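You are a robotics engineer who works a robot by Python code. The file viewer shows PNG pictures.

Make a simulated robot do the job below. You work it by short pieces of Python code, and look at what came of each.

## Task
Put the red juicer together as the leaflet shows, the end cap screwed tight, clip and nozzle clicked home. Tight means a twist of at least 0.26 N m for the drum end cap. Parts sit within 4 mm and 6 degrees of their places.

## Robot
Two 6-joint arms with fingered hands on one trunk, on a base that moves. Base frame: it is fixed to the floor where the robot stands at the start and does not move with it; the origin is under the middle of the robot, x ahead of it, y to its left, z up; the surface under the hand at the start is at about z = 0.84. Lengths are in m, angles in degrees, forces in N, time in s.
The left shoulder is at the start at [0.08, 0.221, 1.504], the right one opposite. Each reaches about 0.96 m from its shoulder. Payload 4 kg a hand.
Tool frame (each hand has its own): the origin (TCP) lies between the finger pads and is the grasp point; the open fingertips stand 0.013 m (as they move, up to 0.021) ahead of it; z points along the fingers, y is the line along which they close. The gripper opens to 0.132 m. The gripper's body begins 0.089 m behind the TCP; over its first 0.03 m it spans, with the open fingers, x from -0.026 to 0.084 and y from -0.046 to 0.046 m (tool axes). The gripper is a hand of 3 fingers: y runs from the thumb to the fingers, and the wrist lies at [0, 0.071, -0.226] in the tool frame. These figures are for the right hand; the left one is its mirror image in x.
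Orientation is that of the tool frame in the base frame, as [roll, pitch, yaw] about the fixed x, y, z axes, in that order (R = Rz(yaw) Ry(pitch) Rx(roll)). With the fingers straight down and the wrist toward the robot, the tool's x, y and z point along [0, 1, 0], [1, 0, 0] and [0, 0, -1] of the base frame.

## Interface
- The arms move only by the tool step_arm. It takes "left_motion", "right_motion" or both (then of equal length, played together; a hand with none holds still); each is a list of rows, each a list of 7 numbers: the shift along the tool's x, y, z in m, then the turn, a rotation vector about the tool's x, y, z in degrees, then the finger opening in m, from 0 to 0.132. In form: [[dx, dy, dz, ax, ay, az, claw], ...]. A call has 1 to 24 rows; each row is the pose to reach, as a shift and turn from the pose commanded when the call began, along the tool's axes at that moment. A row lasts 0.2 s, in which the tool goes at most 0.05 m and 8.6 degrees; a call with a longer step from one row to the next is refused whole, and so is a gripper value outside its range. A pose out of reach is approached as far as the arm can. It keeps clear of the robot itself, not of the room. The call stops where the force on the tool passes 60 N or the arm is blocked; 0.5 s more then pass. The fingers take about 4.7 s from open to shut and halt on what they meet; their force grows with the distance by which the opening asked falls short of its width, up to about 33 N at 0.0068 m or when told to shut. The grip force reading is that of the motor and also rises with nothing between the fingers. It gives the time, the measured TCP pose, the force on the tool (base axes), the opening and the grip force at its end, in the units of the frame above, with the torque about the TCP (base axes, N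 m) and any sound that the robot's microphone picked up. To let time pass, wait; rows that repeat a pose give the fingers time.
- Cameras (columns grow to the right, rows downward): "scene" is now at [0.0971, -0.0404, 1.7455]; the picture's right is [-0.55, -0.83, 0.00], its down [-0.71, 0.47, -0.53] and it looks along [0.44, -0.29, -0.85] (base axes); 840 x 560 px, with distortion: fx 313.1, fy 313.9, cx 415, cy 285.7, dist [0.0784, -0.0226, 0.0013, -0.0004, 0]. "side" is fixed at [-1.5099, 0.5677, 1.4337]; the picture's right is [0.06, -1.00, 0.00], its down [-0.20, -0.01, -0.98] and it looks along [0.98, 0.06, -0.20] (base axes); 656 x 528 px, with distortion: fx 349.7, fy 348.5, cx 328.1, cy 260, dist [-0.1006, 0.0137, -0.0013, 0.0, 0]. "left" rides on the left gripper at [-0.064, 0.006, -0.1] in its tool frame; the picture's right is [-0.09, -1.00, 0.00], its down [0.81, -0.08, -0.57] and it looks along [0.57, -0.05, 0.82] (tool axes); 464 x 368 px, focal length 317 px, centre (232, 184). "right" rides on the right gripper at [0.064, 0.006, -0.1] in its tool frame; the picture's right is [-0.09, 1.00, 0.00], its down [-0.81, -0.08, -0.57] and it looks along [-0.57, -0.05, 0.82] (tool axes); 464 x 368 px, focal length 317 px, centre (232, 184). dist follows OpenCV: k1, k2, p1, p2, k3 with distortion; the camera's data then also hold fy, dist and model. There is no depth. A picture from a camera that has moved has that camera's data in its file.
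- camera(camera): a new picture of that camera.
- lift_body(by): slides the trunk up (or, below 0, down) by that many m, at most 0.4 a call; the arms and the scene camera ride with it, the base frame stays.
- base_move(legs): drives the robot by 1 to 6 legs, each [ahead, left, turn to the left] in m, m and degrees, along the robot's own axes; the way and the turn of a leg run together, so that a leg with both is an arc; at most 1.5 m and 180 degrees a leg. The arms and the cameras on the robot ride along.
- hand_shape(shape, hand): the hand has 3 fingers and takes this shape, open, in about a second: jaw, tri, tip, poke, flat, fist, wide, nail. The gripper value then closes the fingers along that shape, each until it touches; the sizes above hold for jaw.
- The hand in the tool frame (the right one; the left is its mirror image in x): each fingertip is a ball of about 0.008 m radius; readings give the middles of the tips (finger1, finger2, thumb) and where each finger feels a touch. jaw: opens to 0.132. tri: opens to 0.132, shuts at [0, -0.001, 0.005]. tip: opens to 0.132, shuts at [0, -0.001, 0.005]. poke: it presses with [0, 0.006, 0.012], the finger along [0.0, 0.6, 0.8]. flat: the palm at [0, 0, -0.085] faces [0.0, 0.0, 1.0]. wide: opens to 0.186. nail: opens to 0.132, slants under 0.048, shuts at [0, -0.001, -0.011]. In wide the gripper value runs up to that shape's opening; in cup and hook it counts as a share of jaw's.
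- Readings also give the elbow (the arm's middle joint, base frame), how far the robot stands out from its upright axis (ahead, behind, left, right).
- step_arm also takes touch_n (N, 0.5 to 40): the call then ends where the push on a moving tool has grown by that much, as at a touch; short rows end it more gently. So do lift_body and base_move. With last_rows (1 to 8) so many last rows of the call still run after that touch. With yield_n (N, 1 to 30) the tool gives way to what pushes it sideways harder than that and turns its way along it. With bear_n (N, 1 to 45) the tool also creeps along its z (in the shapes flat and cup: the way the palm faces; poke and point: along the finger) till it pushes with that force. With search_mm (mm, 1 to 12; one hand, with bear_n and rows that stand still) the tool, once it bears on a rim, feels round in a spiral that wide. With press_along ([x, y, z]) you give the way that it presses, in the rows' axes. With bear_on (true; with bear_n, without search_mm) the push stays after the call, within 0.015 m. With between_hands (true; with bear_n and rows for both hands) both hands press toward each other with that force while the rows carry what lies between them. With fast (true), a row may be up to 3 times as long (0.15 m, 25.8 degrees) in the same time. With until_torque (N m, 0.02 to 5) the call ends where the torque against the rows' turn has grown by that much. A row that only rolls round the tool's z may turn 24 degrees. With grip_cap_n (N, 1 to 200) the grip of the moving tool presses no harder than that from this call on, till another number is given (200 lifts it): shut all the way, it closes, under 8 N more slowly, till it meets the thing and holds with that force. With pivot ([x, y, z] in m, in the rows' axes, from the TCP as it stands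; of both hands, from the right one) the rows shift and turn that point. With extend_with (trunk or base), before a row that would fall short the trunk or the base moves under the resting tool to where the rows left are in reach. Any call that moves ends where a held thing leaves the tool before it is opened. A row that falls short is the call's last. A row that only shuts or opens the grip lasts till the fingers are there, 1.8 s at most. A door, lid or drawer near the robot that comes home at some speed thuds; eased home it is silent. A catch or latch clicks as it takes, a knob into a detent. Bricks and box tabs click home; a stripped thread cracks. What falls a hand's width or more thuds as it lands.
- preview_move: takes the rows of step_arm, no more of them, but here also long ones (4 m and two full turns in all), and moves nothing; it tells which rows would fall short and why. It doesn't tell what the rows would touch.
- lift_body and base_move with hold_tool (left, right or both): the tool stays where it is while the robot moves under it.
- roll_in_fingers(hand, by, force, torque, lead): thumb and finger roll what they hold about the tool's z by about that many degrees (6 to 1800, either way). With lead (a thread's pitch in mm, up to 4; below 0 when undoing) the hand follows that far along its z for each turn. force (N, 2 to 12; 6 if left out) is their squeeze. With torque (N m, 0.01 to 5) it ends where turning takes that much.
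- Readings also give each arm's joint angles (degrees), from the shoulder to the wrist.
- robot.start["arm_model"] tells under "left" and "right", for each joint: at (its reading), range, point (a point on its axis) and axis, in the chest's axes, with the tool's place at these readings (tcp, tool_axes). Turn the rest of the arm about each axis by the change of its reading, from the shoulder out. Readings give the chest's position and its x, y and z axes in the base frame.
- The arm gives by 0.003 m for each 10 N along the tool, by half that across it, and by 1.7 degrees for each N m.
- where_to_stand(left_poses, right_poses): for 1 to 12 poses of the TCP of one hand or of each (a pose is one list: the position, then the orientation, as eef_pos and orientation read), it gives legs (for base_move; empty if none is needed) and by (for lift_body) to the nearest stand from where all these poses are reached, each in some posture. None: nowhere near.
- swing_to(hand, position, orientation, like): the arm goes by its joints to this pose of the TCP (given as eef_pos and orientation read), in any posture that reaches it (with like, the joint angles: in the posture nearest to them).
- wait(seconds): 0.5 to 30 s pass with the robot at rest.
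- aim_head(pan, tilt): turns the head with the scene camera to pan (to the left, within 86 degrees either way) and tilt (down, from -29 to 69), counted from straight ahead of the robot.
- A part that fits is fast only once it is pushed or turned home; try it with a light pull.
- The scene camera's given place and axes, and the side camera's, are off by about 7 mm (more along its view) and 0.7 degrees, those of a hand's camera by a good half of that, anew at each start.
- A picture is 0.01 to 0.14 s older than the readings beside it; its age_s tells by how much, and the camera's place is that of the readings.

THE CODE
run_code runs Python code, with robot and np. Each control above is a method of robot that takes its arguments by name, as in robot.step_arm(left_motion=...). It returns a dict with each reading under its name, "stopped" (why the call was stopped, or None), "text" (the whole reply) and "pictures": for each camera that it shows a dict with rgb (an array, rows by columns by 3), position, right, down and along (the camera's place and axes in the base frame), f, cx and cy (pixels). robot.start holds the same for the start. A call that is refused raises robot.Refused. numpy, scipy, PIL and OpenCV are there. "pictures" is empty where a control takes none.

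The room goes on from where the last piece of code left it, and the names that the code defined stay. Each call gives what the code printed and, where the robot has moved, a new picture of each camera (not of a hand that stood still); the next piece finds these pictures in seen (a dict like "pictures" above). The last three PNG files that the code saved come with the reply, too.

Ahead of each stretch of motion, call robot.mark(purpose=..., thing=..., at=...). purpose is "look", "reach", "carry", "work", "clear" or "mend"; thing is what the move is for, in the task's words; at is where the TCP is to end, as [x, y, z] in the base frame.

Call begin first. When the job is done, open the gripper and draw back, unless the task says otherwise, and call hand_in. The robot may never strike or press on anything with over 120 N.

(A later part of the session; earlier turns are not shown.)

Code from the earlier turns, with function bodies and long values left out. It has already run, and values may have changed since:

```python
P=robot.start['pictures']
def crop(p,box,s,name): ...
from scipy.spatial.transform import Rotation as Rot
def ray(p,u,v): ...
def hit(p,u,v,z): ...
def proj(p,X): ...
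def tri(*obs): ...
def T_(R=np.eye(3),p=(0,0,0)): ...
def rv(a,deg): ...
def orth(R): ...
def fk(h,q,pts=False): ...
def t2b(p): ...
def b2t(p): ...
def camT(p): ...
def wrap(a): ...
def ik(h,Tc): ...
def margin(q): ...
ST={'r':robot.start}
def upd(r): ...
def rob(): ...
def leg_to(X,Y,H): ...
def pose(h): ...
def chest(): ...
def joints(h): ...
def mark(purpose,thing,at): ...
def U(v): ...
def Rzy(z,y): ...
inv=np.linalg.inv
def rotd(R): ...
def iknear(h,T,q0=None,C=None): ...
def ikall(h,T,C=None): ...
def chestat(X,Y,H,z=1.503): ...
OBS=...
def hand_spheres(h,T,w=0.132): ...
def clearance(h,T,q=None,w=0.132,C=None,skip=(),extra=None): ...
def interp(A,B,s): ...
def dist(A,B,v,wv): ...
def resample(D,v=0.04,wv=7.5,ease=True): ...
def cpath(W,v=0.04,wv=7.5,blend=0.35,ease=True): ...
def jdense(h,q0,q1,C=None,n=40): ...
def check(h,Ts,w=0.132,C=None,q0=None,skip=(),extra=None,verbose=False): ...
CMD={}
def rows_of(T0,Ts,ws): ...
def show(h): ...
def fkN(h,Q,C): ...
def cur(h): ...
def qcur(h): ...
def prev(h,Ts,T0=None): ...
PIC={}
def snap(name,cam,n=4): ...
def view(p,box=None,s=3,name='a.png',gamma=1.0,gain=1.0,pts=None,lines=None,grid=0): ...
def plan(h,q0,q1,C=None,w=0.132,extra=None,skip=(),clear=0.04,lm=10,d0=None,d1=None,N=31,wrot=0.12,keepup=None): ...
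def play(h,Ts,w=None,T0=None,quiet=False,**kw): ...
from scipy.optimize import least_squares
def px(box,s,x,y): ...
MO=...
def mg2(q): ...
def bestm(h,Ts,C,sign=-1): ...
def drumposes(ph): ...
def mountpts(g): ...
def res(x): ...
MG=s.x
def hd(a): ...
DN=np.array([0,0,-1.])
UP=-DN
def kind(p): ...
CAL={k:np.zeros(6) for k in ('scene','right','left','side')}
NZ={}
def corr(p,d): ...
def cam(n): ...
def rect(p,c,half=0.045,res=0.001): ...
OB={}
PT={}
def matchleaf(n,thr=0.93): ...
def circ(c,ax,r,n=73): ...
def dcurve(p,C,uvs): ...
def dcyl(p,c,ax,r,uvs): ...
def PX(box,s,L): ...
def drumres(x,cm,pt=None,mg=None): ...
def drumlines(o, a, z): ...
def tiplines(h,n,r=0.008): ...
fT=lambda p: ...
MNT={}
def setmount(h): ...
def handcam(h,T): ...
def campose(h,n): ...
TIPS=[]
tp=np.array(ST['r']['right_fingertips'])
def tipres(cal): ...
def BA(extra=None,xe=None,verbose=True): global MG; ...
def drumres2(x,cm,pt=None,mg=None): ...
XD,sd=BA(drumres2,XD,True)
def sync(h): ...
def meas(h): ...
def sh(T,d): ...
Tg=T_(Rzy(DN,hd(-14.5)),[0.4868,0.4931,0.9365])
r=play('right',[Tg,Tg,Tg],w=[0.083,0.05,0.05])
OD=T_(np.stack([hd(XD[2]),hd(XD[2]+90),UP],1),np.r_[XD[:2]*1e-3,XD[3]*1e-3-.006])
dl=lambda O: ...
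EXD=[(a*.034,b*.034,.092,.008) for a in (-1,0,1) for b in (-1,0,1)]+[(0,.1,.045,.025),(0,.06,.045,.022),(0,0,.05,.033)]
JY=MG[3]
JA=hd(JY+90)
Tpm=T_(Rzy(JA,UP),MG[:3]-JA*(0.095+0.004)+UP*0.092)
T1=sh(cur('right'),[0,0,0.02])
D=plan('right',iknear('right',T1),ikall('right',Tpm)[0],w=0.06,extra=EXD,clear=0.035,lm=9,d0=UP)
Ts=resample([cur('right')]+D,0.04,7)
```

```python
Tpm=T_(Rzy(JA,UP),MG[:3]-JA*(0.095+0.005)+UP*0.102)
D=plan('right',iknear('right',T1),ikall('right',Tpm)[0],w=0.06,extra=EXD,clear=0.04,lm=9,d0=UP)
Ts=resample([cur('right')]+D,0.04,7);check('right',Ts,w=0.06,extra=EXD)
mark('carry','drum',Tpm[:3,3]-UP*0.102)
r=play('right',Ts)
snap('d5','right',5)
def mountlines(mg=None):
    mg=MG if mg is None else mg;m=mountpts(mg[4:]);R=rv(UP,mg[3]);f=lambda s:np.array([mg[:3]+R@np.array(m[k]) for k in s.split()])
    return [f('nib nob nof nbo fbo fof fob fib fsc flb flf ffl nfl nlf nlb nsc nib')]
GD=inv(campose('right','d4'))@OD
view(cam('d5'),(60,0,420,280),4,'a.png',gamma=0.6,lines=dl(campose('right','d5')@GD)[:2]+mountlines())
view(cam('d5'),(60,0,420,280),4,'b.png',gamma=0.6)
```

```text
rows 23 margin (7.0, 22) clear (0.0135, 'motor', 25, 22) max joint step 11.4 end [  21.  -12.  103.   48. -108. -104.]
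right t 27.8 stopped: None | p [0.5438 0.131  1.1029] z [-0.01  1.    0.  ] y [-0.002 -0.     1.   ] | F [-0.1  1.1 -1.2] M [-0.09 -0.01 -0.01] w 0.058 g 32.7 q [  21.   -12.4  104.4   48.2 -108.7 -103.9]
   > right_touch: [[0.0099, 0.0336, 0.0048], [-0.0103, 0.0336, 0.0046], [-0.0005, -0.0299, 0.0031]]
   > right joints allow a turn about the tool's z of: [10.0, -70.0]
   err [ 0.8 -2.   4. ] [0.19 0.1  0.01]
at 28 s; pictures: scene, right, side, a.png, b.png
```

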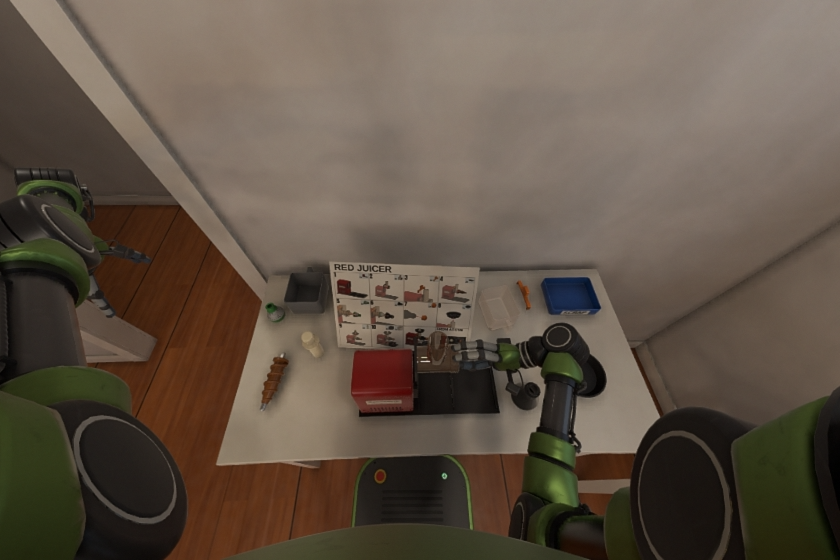

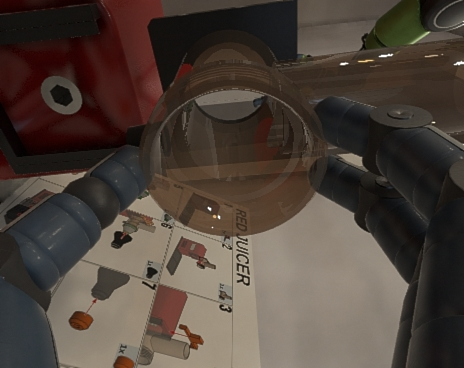

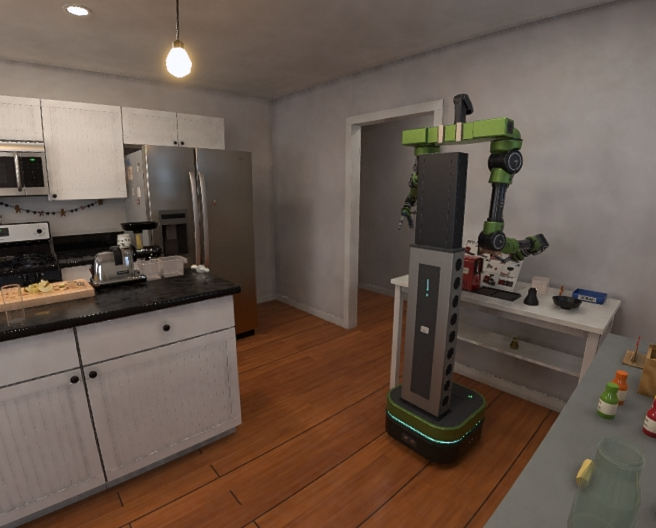

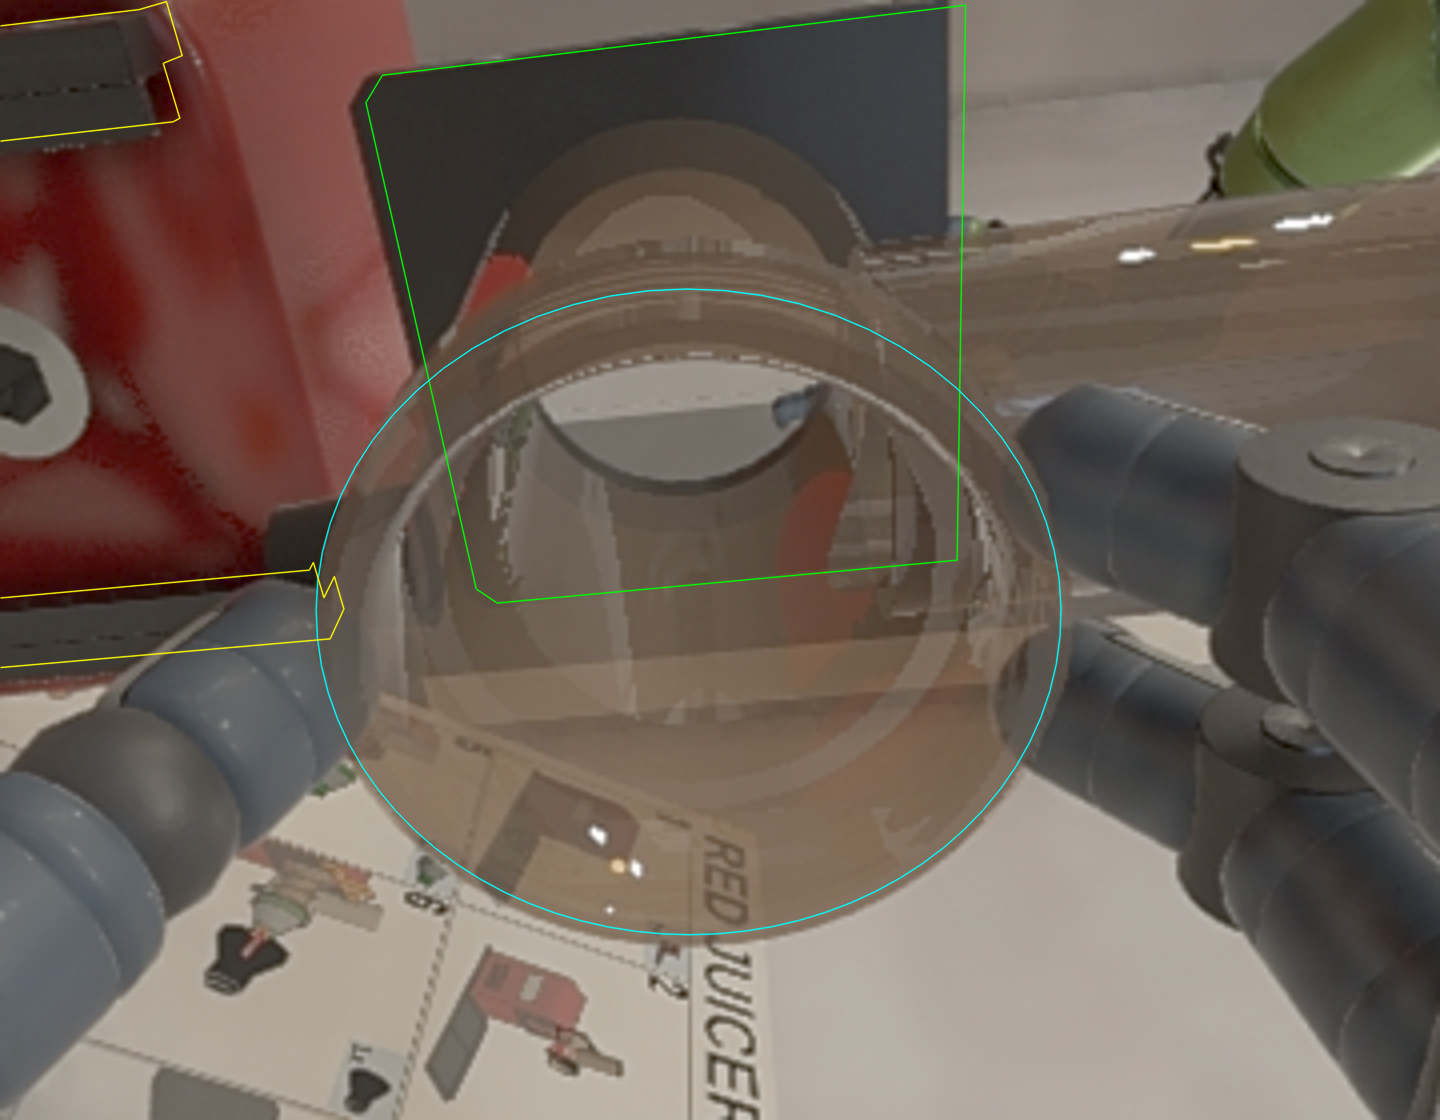

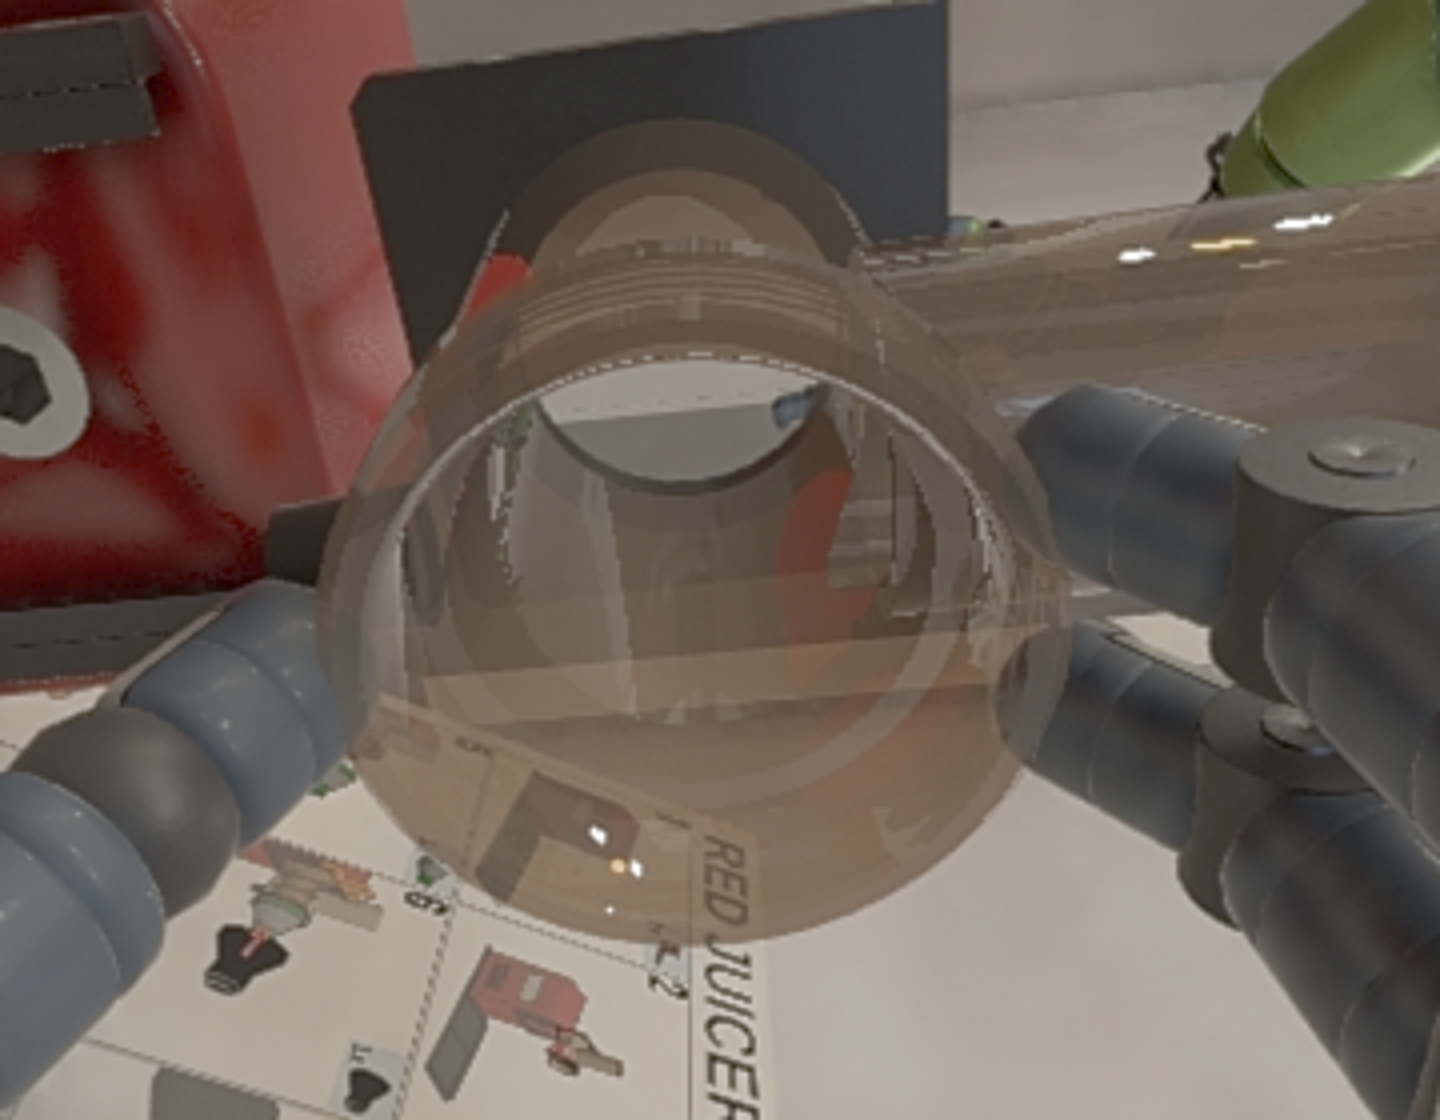

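```python
view(cam('d5'),(0,0,150,190),6,'a.png',gamma=0.5,gain=1.3)
print(matchleaf('d5',0.92))
```

```text
[('L10', 5.8, 3.9), ('L21', 4.7, 2.5)]
at 28 s; pictures: a.png
```

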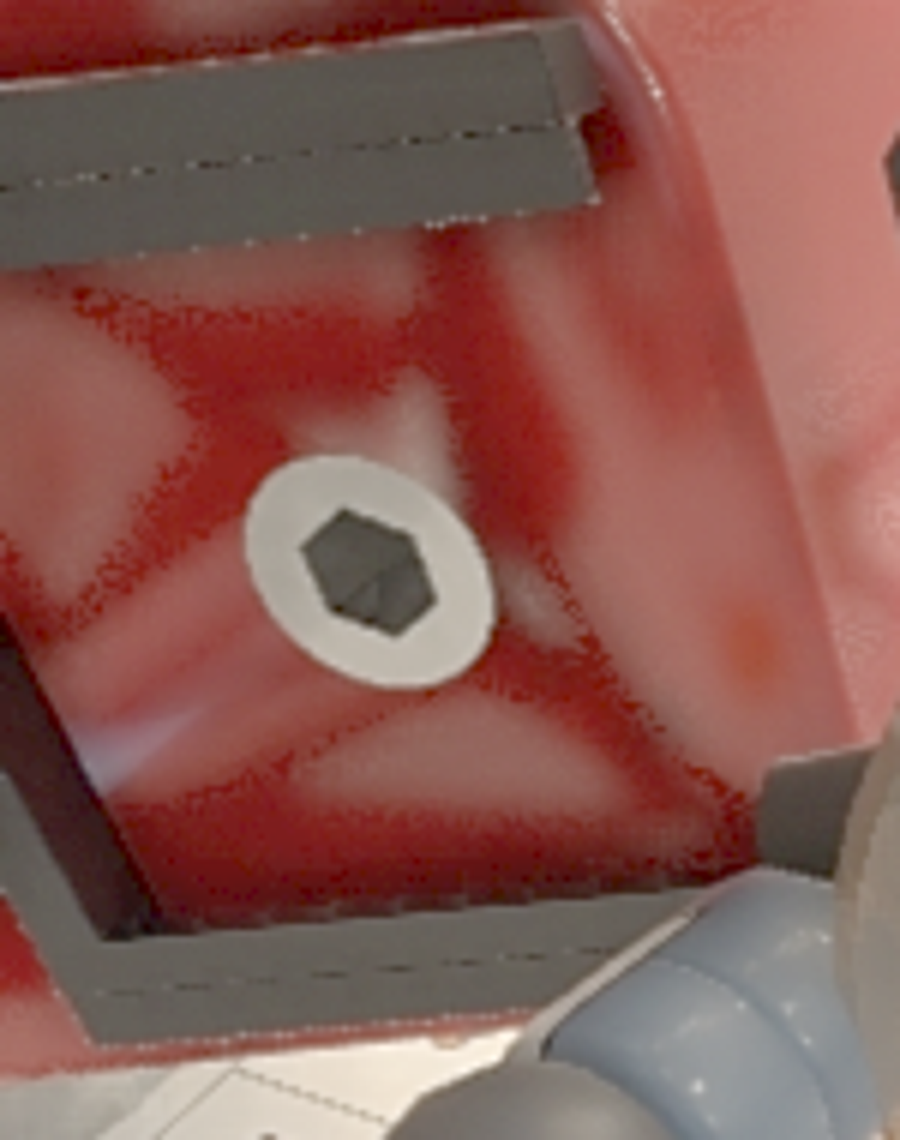

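```python
MO['d5']={k:px((0,0),6,*v) for k,v in dict(nof=(537,31),nob=(577,21),njf=(565,126),nib=(604,108),nlf=(589,204),hex=(369,574),ffl=(102,940),fbo=(97,1045)).items()}
XD,sd=BA(drumres2,XD,True)
for n,a,b in zip('cx,cy,yaw,zf,hw,lu,ld,ch,zr,rr,ri,zc,rc,lc,rb'.split(','),XD,sd): print(n,round(a,1),round(b,1),end=' | ')
print(tipres(CAL).round(1))
m=mountpts(MG[4:])
for n in MO: print(n,(proj(cam(n),[MG[:3]+rv(UP,MG[3])@np.array(m[k]) for k in MO[n]])-list(MO[n].values())).round(1).tolist())
def perturb(O,x): return O@T_(Rot.from_rotvec(x[3:],degrees=True).as_matrix(),x[:3]*1e-3)
def fitdrum(n,O0):
    c=cam(n);cx,cy,yaw,zf,hw,lu_,ld,ch,zr,rr,ri,zc,rc,lc,rb=XD*1e-3;b4=(60,0)
    def f(x):
        O=perturb(O0,x);o=O[:3,3];a,b,z=O[:3,:3].T;F=lambda s,t:o+a*s+b*t+z*.006;top=o+z*(zr-zf+.006)
        return np.r_[(proj(c,[F(lu_,hw),F(-ld+ch,hw),F(-ld,hw-ch)])-PX(b4,4,[(948,3),(368,75),(350,103)])).ravel(),dcurve(c,[F(-ld,.05),F(-ld,-.05)],PX(b4,4,[(411,365)])),dcurve(c,[F(lu_,.05),F(lu_,-.05)],PX(b4,4,[(947,210)])),
          dcurve(c,circ(top,z,rr),PX(b4,4,[(316,610),(1070,610),(690,945),(440,858),(950,846)])),dcurve(c,circ(top,z,ri),PX(b4,4,[(700,356),(480,425),(900,420)])),
          dcyl(c,o+z*(zc-zf+.006)+a*.07,a,rc,PX(b4,4,[(1050,222),(1430,172)]))]
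    s=least_squares(f,np.zeros(6));print(s.x.round(2),s.fun.round(1));return perturb(O0,s.x)
Od=fitdrum('d5',campose('right','d5')@GD);GD=inv(campose('right','d5'))@Od
print(Od);print(GD)
```

```text
d1 3 0.34 plateNL [-0.7   0.33 -0.35 -0.05 -0.11  0.02]
d2 1 0.54 plateNL [ 0.35 -0.07 -0.26  0.04  0.01  0.  ]
d5 2 0.04 L21 [ 0.49 -0.72 -0.07  0.06  0.07  0.01]
leaf 11 0.06 L10 [ 0.47  0.1  -0.57 -0.05  0.06 -0.04]
m2 12 0.08 L02 [-0.55 -0.22  0.49  0.04 -0.05 -0.01]
m3 11 0.13 L10 [ 0.59 -0.07  1.26 -0.    0.04  0.05]
s_0 11 0.37 pushtop [ 0.11  0.09 -0.13 -0.03  0.03 -0.01]
s_a 11 0.93 plateNL [-0.01  0.06  0.06 -0.02 -0.01 -0.01]
s_b 8 0.1 L31 [-0.02  0.03 -0.11 -0.01 -0.01 -0.01]
s_c 12 0.17 pushtop [-0.03 -0.13  0.17  0.07 -0.01  0.02]
scene [ 3.66  3.38 -1.68  0.32  0.29 -0.25] +- [2.6  2.34 1.99 0.14 0.16 0.11]
right [ 1.28  2.    5.29  0.02 -0.14  0.31] +- [0.37 0.41 0.61 0.08 0.08 0.1 ]
left [ 0. -0. -0. -0. -0.  0.] +- [2.2  2.2  3.   0.25 0.25 0.25]
mount [ 0.5427  0.2322  0.995   0.5356  0.0408  0.0476  0.0342  0.0106  0.0078  0.0392 -0.0411 -0.0487] +- [0.0004 0.0007 0.0008 0.1775]
cx 488.4 0.5 | cy 492.2 0.6 | yaw -14.3 0.2 | zf 846.5 1.3 | hw 39.7 0.2 | lu 39.4 0.3 | ld 39.6 0.4 | ch 3.3 0.2 | zr 938.6 0.9 | rr 32.7 0.2 | ri 27.7 0.2 | zc 890.4 1.1 | rc 20.7 0.2 | lc 114.2 0.6 | rb 29.7 0.3 | [-0.2 -0.1 -0.  -0.5  0.6  0.8  0.6 -0.1  0.8  1.1  1.3  0.5]
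leaf [[-0.5, 0.5], [-0.2, -0.6], [0.4, 0.1], [0.8, 0.1], [-0.2, 0.1], [0.3, 0.1], [0.4, -0.2], [0.0, -0.6], [0.0, -0.2], [-0.0, 0.2], [0.0, 1.1], [-0.5, -0.3], [0.1, -0.4], [-0.5, 0.2], [0.9, 0.2]]
m2 [[-0.7, 0.4], [-0.1, -0.9], [0.2, -0.1], [0.2, 0.5], [-0.5, 0.3], [-0.1, 0.3], [-0.1, 0.3], [-0.0, -0.6], [-0.6, -0.8], [-0.5, 1.4], [0.0, -0.2], [0.3, -0.2], [0.1, -0.4], [-0.1, -0.5], [0.1, -0.0], [0.5, 0.1], [0.1, -0.2], [0.7, 0.3]]
d5 [[-0.2, 0.6], [0.3, 0.1], [-0.3, -0.5], [0.0, -0.4], [-0.1, 0.1], [0.6, 0.2], [-0.1, -0.3], [-0.3, -0.3]]
[-0.28  1.42  0.27  0.01  1.19  0.73] [-0.4 -1.4  0.  -0.   0.   0.8  0.4 -0.2 -0.4  0.2  1.  -0.5 -0.6 -0.4  0.4 -0.3  0.6  1.1]
[[-0.0188 -0.9998  0.0042  0.5431]
 [ 0.0204 -0.0046 -0.9998  0.2277]
 [ 0.9996 -0.0187  0.0205  1.1019]
 [ 0.      0.      0.      1.    ]]
[[ 0.0171  0.9998  0.0058  0.0002]
 [ 0.9997 -0.0172  0.0185  0.0016]
 [ 0.0186  0.0055 -0.9998  0.0972]
 [ 0.      0.      0.      1.    ]]
at 28 s; pictures: none, as the robot has not moved
```

```python
JY=MG[3];JX=hd(JY);JA=hd(JY+90)
def drumT(dz,dy=-0.0009,dx=0): return T_(np.stack([UP,-JX,-JA],1),MG[:3]+UP*dz+JA*dy+JX*dx)@inv(GD)
sync('right')
mark('carry','drum',drumT(0)[:3,3])
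r=play('right',cpath([cur('right'),drumT(0.083)],v=0.008,ease=False),touch_n=4)
snap('d6','right',4);O=campose('right','d6')@GD;print(O[:3,3]-MG[:3],rotd(O[:3,:3]@np.stack([UP,-JX,-JA],1).T))
view(cam('d6'),(60,0,260,160),7,'a.png',gamma=0.55,lines=dl(O)[:1]+mountlines())
```

```text
right t 29.2 stopped: None | p [0.5438 0.1343 1.0757] z [-0.014  1.     0.019] y [ 0.018 -0.019  1.   ] | F [-0.1  0.4 -1.4] M [-0.08  0.    0.02] w 0.058 g 32.8 q [  20.5  -11.7   98.8   48.1 -106.1 -106.3]
   > right_touch: [[0.0101, 0.0329, 0.0055], [-0.0109, 0.0344, 0.0052], [-0.0016, -0.0299, 0.0033]]
   > right joints allow a turn about the tool's z of: [10.0, -70.0]
   err [-0.6  0.1  1.1] [ 0.04  0.02 -0.07]
[ 0.0008 -0.0007  0.0841] [ 0.002   0.0776 -0.1707]
at 29 s; pictures: scene, right, side, a.png
```

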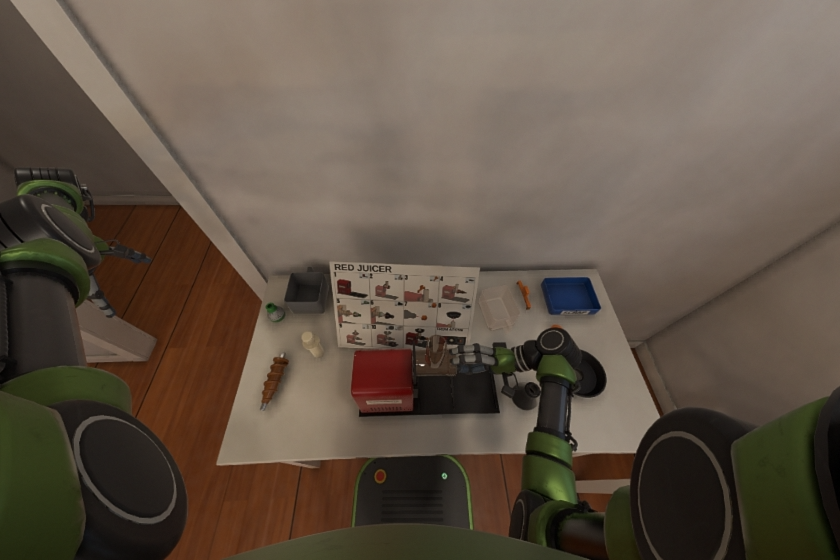

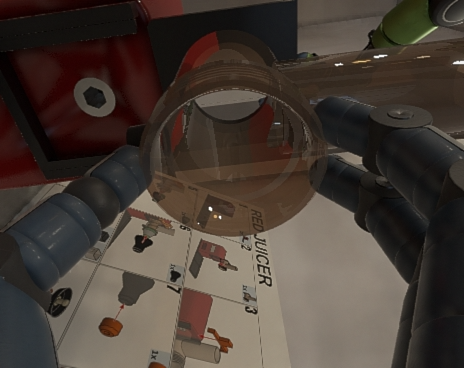

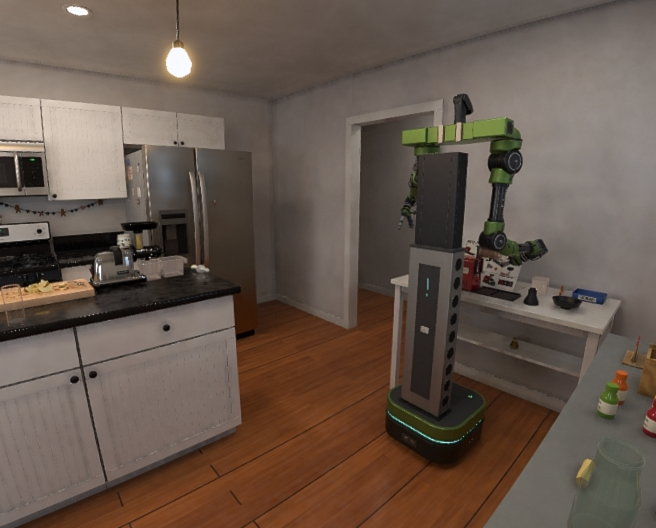

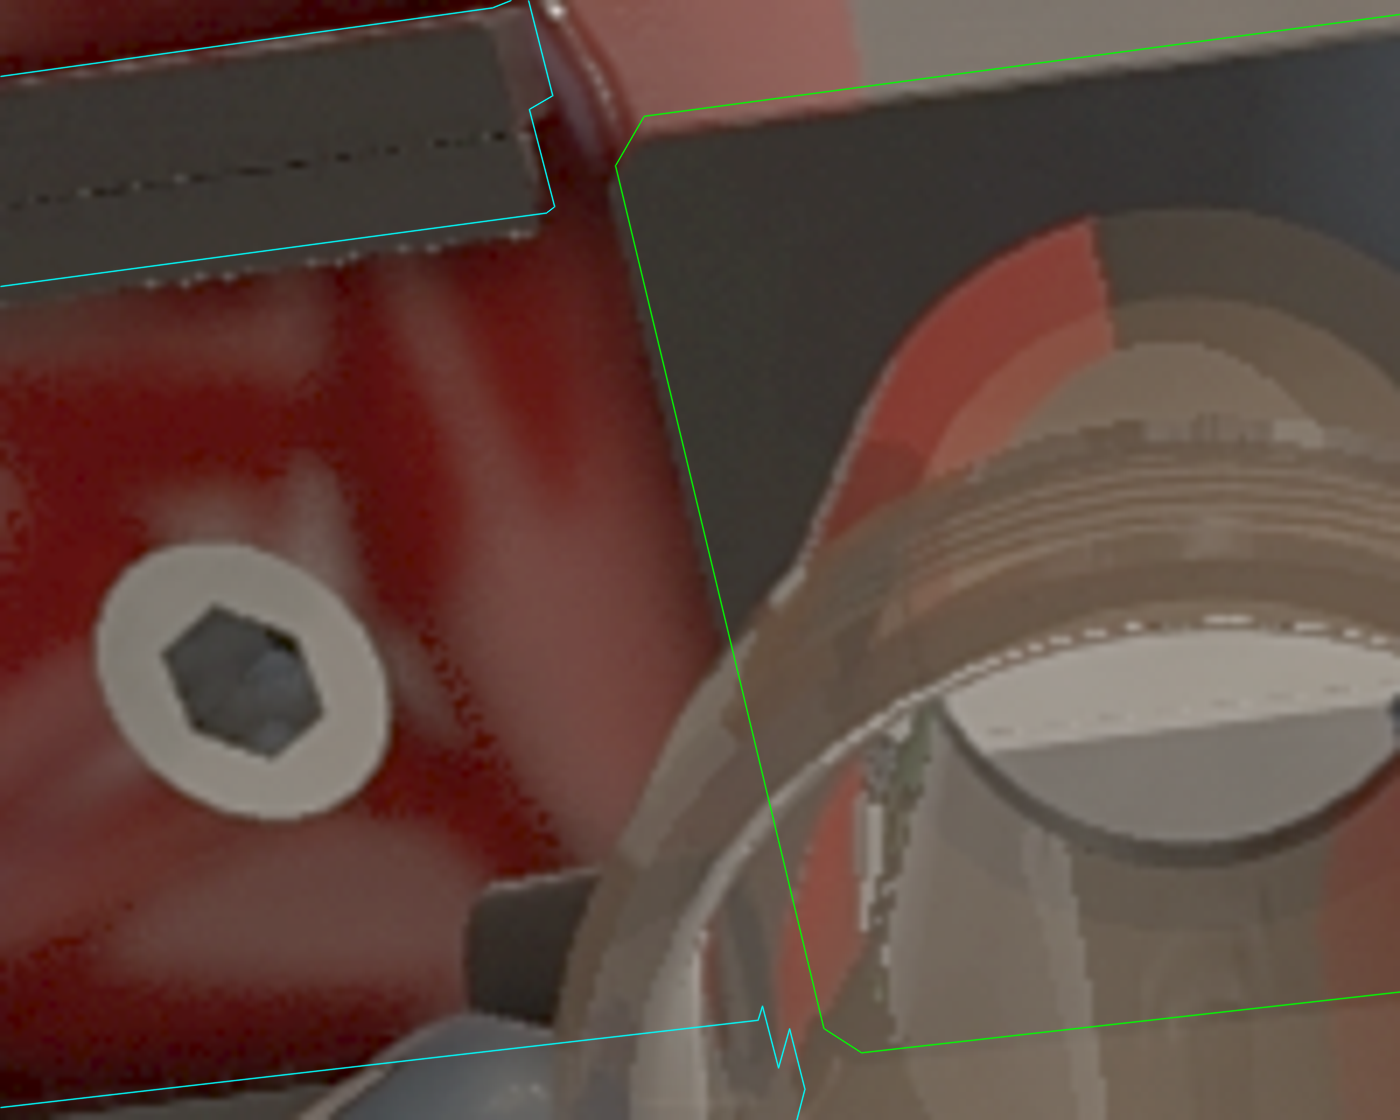

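```python
mark('carry','drum',drumT(0)[:3,3])
Ts=[drumT(z,dx=-0.0004) for z in (0.080,0.077,0.074,0.070,0.065,0.055,0.045,0.035,0.025,0.015,0.008,0.004,0.001,-0.002,-0.005)]
r=play('right',Ts,touch_n=5)
snap('d7','right',4);O=campose('right','d7')@GD;print(O[:3,3]-MG[:3],rotd(O[:3,:3]@np.stack([UP,-JX,-JA],1).T))
view(cam('d7'),(100,0,360,200),5,'a.png',gamma=0.55,lines=dl(O)[:1]+mountlines())
```

```text
right t 34.1 stopped: stopped in row 15 (right hand): the force on the tool changed by as much as was asked; the commanded pose now lies on the row's line, as far along as the tool got | p [0.5418 0.135  0.9904] z [-0.012  1.     0.024] y [ 0.016 -0.024  1.   ] | F [-0.1 -0.2  1. ] M [ 0.04 -0.02 -0.03] w 0.058 g 33.0 q [  20.6   -8.1   80.3   46.3  -96.1 -117.5]
   > right_touch: [[0.0101, 0.0333, 0.005], [-0.0107, 0.0336, 0.005], [-0.0009, -0.03, 0.0026]]
   > right joints allow a turn about the tool's z of: [30.0, -50.0]
   > stopped in row 15 (right hand): the force on the tool changed by as much as was asked; the commanded pose now lies on the row's line, as far along as the tool got
   err [-2.1  0.8  3.8] [ 0.34 -0.07 -0.17]
[-0.0001 -0.0001 -0.0025] [ 0.3688  0.025  -0.1126]
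at 34 s; pictures: scene, right, side, a.png
```

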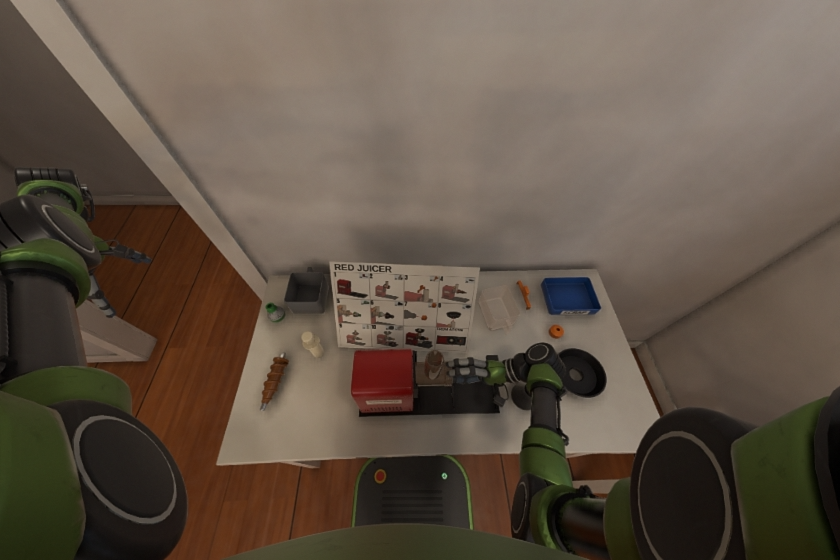

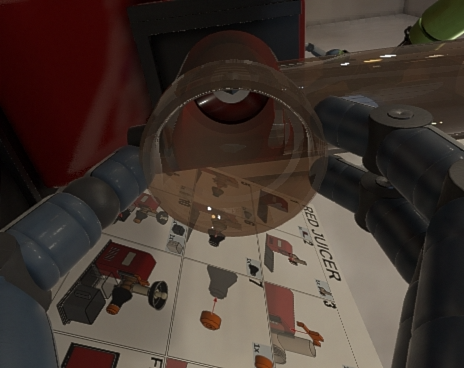

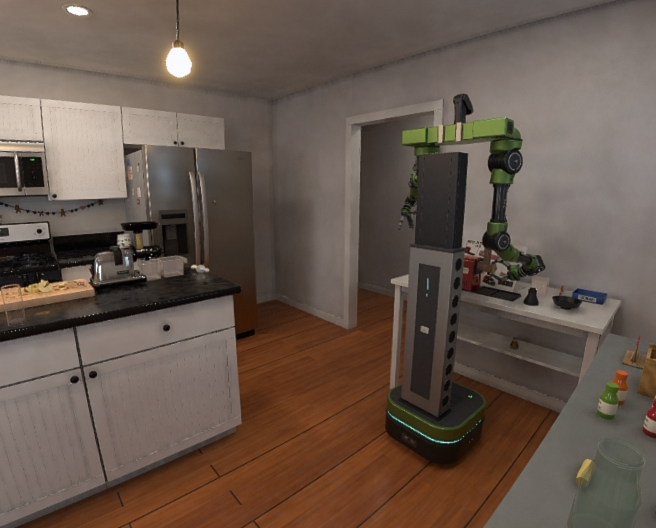

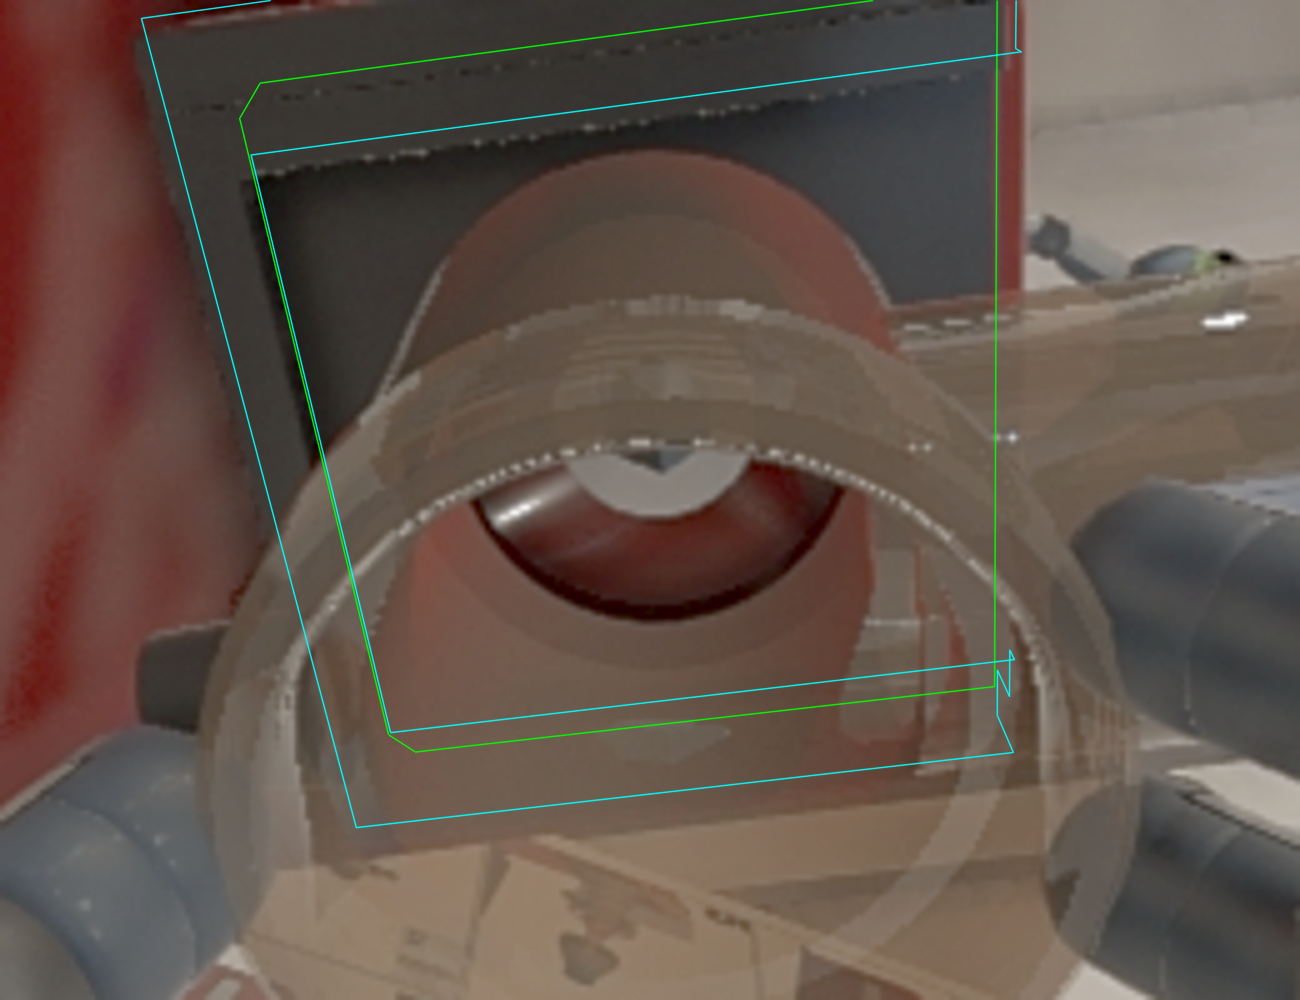

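```python
print(matchleaf('d6',0.93),matchleaf('d7',0.93),matchleaf('d5',0.93))
MO['d6']={k:px((60,0),7,*v) for k,v in dict(nof=(487,22),njf=(515,133),nlf=(533,232),hex=(243,682)).items()}
MO['d7']={k:px((100,0),5,*v) for k,v in dict(nfl=(241,180),nbo=(134,42),nlf=(1010,66)).items()}
XD,sd=BA(drumres2,XD,True)
m=mountpts(MG[4:])
for n in ('d5','d6','d7'): print(n,(proj(cam(n),[MG[:3]+rv(UP,MG[3])@np.array(m[k]) for k in MO[n]])-list(MO[n].values())).round(1).tolist(),(campose('right',n)[:3,3]-PIC[n]['Tr'][:3,3])*1e3)
view(PIC['d7'],(50,230,340,368),5.5,'a.png',gamma=0.6,gain=1.3)
```

```text
[('L10', 1.6, 0.5), ('L11', 1.6, -0.0), ('L21', 1.1, 0.1)] [('L01', 3.5, 1.3), ('L10', 2.9, 2.3), ('L21', 1.8, 1.6), ('L22', 2.0, 0.6)] [('L10', -0.2, 0.2), ('L21', 0.0, 0.0)]
d1 3 0.31 plateNL [-0.64  0.24 -0.3  -0.03 -0.1   0.01]
d2 1 0.55 plateNL [ 0.37 -0.12 -0.33  0.05  0.01  0.  ]
d5 2 0.09 L10 [ 0.06 -0.14  0.22  0.02  0.07  0.02]
d6 3 0.07 L21 [ 0.19 -0.13 -0.11  0.02 -0.02  0.05]
d7 4 0.11 L21 [ 0.56 -0.69 -0.73  0.01  0.02 -0.01]
leaf 11 0.05 L21 [ 0.5   0.18 -0.27 -0.06  0.06 -0.05]
m2 12 0.08 L02 [-0.51 -0.2   0.73  0.04 -0.04 -0.02]
m3 11 0.18 L10 [ 0.7  -0.14  1.65 -0.    0.04  0.04]
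s_0 11 0.38 pushtop [ 0.14  0.11 -0.16 -0.04  0.04 -0.01]
s_a 11 0.96 plateNL [-0.02  0.06  0.07 -0.02 -0.01 -0.01]
s_b 8 0.1 L31 [-0.03  0.02 -0.11 -0.01 -0.01 -0.01]
s_c 12 0.18 pushtop [-0.05 -0.15  0.18  0.08 -0.01  0.01]
scene [ 3.47  2.87 -2.44  0.31  0.29 -0.27] +- [2.49 2.31 1.96 0.14 0.15 0.09]
right [ 1.57  1.54  5.31 -0.   -0.16  0.31] +- [0.32 0.33 0.54 0.07 0.06 0.09]
left [ 0. -0. -0. -0. -0.  0.] +- [2.2  2.2  3.   0.25 0.25 0.25]
mount [ 0.5432  0.2323  0.9946  0.5575  0.0408  0.0477  0.0342  0.0107  0.0079  0.0394 -0.0411 -0.0486] +- [0.0003 0.0005 0.0006 0.1636]
d5 [[-0.2, 0.7], [0.4, 0.1], [-0.3, -0.4], [0.1, -0.3], [-0.1, 0.2], [0.4, 0.3], [-0.3, -0.2], [-0.3, -0.3]] [ 0.5839 -0.5338 -2.3204]
d6 [[-0.2, 0.4], [-0.2, -0.3], [1.0, -0.5], [0.2, 0.4]] [1.1065 0.1409 0.0615]
d7 [[0.1, -1.3], [-0.1, -0.7], [-0.2, 1.0]] [ 2.2102  0.0162 -1.839 ]
at 34 s; pictures: a.png
```

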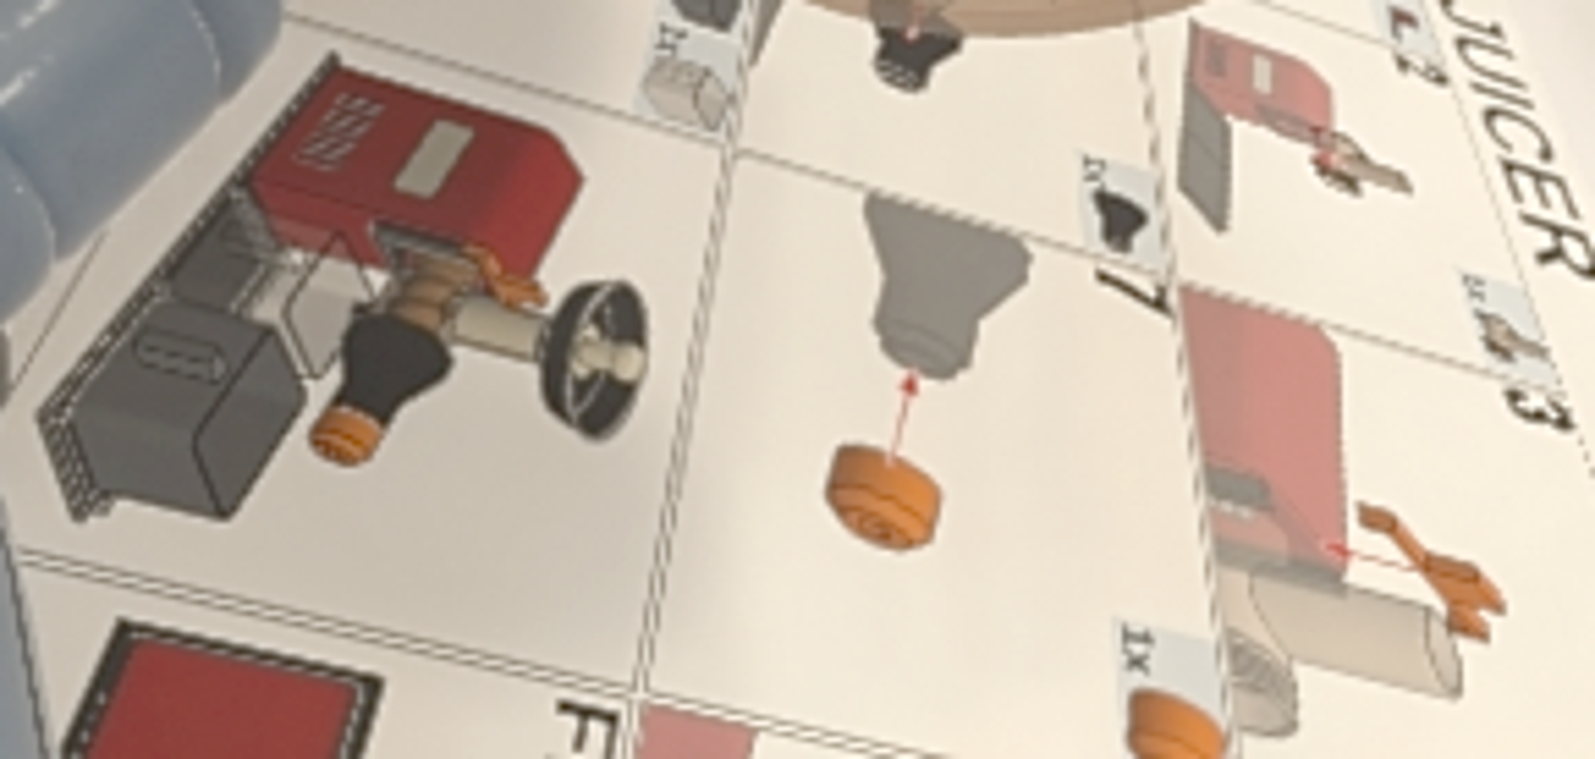

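```python
setmount('right')
def fuse(p):
    h=kind(p);p['kind']=h
    if h in('left','right') and 'Tr' in p and not p.get('fused'):
        T=interp(fT(p)@inv(MNT[h]),p['T'+h[0]],0.5);p['raw']=fT(p);p.update(handcam(h,T));p['fused']=True
    return p
for n in PIC: fuse(PIC[n])
def snap(name,c,n=4):
    ps=[robot.camera(camera=c)['pictures'][c] for _ in range(n)]
    p=camT(ps[-1]);p['rgb']=np.mean([a['rgb'] for a in ps],0).round().astype(np.uint8)
    p['Tl']=pose('left');p['Tr']=pose('right');p['kind']=c;PIC[name]=fuse(p);return p
def meas(h):
    p=camT(robot.camera(camera=h)['pictures'][h]);return interp(fT(p)@inv(MNT[h]),pose(h),0.5)
def sync(h): CMD[h]=meas(h);return CMD[h]
XD,sd=BA(drumres2,XD,True);print(XD.round(1))
c=cam('r_0')
for z in (0.858,0.862): print([hit(c,*px((0,0),3.5,*v),z) for v in [(544,174),(528,208),(873,376),(858,398)]])
for z in (0.88,0.885): print([hit(c,*px((0,0),3.5,*v),z) for v in [(660,280),(642,316),(738,365),(752,332)]])
view(c,(140,35,260,125),10,'a.png',gamma=0.7)
```

```text
d1 3 0.41 plateNL [-0.77  0.07 -0.23 -0.01 -0.12  0.02]
d2 1 0.58 plateNL [ 0.47 -0.02 -0.43  0.05  0.01 -0.01]
d5 2 0.1 L10 [-0.49 -0.04  0.04  0.02  0.03 -0.  ]
d6 3 0.06 L21 [ 0.66 -0.11 -0.   -0.01 -0.01  0.08]
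d7 4 0.1 L21 [ 0.42 -0.37 -0.2   0.    0.02  0.  ]
leaf 11 0.05 L22 [ 0.22  0.06 -0.61 -0.04  0.04 -0.04]
m2 12 0.09 L02 [-0.34  0.14  0.6   0.   -0.01 -0.03]
m3 11 0.14 L10 [ 0.72 -0.35  1.1   0.03  0.05  0.02]
s_0 11 0.37 pushtop [ 0.11  0.09 -0.14 -0.03  0.03 -0.01]
s_a 11 0.93 plateNL [-0.01  0.06  0.06 -0.01 -0.01 -0.01]
s_b 8 0.09 L31 [-0.02  0.02 -0.1  -0.01 -0.01 -0.01]
s_c 12 0.17 pushtop [-0.03 -0.13  0.18  0.07 -0.    0.02]
scene [ 4.    2.95 -1.43  0.31  0.28 -0.23] +- [2.51 2.3  1.92 0.14 0.15 0.09]
right [ 1.77  1.55  5.26 -0.01 -0.14  0.33] +- [0.31 0.33 0.53 0.07 0.06 0.09]
left [ 0.  0. -0. -0.  0. -0.] +- [2.2  2.2  3.   0.25 0.25 0.25]
mount [ 0.5429  0.2321  0.9952  0.5157  0.0408  0.0476  0.0342  0.0107  0.0079  0.0393 -0.041  -0.0484] +- [0.0003 0.0005 0.0006 0.1638]
[488.6 492.2 -14.4 846.4  39.7  39.3  39.7   3.3 938.6  32.7  27.7 890.3  20.6 114.2  29.7]
[array([ 0.8049, -0.1706,  0.858 ]), array([ 0.8059, -0.1811,  0.858 ]), array([ 0.9124, -0.1586,  0.858 ]), array([ 0.9134, -0.1669,  0.858 ])]
[array([ 0.805 , -0.1693,  0.862 ]), array([ 0.8061, -0.1797,  0.862 ]), array([ 0.9112, -0.1575,  0.862 ]), array([ 0.9122, -0.1657,  0.862 ])]
[array([ 0.8439, -0.1676,  0.88  ]), array([ 0.8455, -0.1788,  0.88  ]), array([ 0.8743, -0.1737,  0.88  ]), array([ 0.8717, -0.1637,  0.88  ])]
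[array([ 0.8435, -0.166 ,  0.885 ]), array([ 0.8451, -0.177 ,  0.885 ]), array([ 0.8734, -0.172 ,  0.885 ]), array([ 0.8709, -0.1621,  0.885 ])]
at 34 s; pictures: a.png
```

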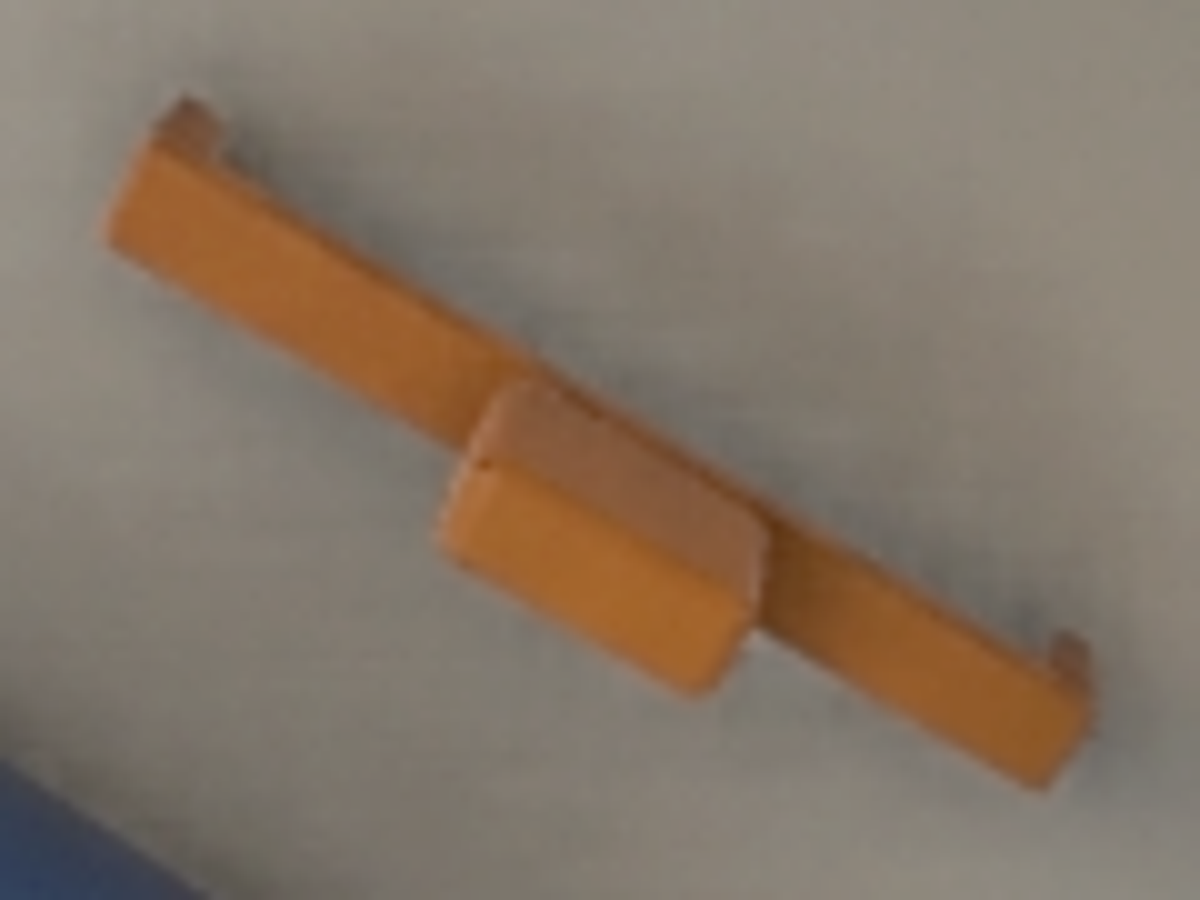

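```python
JY=MG[3];JX=hd(JY);JA=hd(JY+90)
def clipT(p,yaw,tilt): return T_(Rzy(DN*np.cos(np.radians(tilt))-hd(yaw+90)*np.sin(np.radians(tilt)),-hd(yaw)),p)
def allq(h,T,C): return [q.round(0).astype(int).tolist() for q in ik(h,inv(C)@T) if margin(q)>0]
for st in [(0.192,0.244,-1.6,1.573),(0.192,0.244,-1.6,1.45),(0.192,0.244,-1.6,1.35)]:
    C=chestat(*st);print(st)
    for tilt in (0,10,20,30,45):
        print(' ',tilt,allq('right',clipT([0.858,-0.168,0.88],7,tilt),C),'|',allq('right',clipT([0.543,0.227,1.06],0.5,tilt),C))
print(joints('right'))
```

```text
(0.192, 0.244, -1.6, 1.573)
  0 [] | [[-46, -12, 123, -27, -81, -139], [-46, -12, 123, 153, 81, 41]]
  10 [[15, 39, 21, 23, -21, 133], [15, 39, 21, -157, 21, -47]] | [[-51, -8, 118, -35, -88, -140], [-51, -8, 118, 145, 88, 40]]
  20 [[12, 35, 27, -4, -18, 156]] | [[-55, -4, 113, -42, -94, -143], [-55, -4, 113, 138, 94, 37]]
  30 [[8, 35, 22, -47, -14, -166], [8, 35, 22, 133, 14, 14]] | [[-58, 0, 105, -49, -98, -146], [-58, 0, 105, 131, 98, 34]]
  45 [] | [[-62, 6, 93, -58, -103, -149], [-62, 6, 93, 122, 103, 31]]
(0.192, 0.244, -1.6, 1.45)
  0 [[19, 29, 61, 21, -55, 145], [19, 29, 61, -159, 55, -35]] | [[-46, -3, 137, -27, -101, -149], [-46, -3, 137, 153, 101, 31]]
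  10 [[15, 26, 65, 10, -51, 149]] | [[-51, 1, 132, -37, -106, -154], [-51, 1, 132, 143, 106, 26]]
  20 [[12, 24, 67, -2, -47, 153]] | [[-55, 4, 126, -45, -109, -158], [-55, 4, 126, 135, 109, 22]]
  30 [[8, 22, 67, -16, -43, 159]] | [[-58, 7, 120, -53, -111, -162], [-58, 7, 120, 127, 111, 18]]
  45 [[3, 21, 63, 139, 37, -6]] | [[-62, 10, 109, -64, -113, -168], [-62, 10, 109, 116, 113, 12]]
(0.192, 0.244, -1.6, 1.35)
  0 [[19, 30, 76, 19, -70, 152], [19, 30, 76, -161, 70, -28]] | []
  10 [[15, 27, 80, 9, -67, 152]] | []
  20 [[12, 24, 83, -1, -63, 152]] | []
  30 [[8, 22, 84, -12, -59, 154]] | []
  45 [[3, 20, 81, -31, -51, 160], [3, 20, 81, 149, 51, -20]] | []
[  20.6   -8.1   80.3   46.3  -96.1 -117.5]
at 34 s; pictures: none, as the robot has not moved
```

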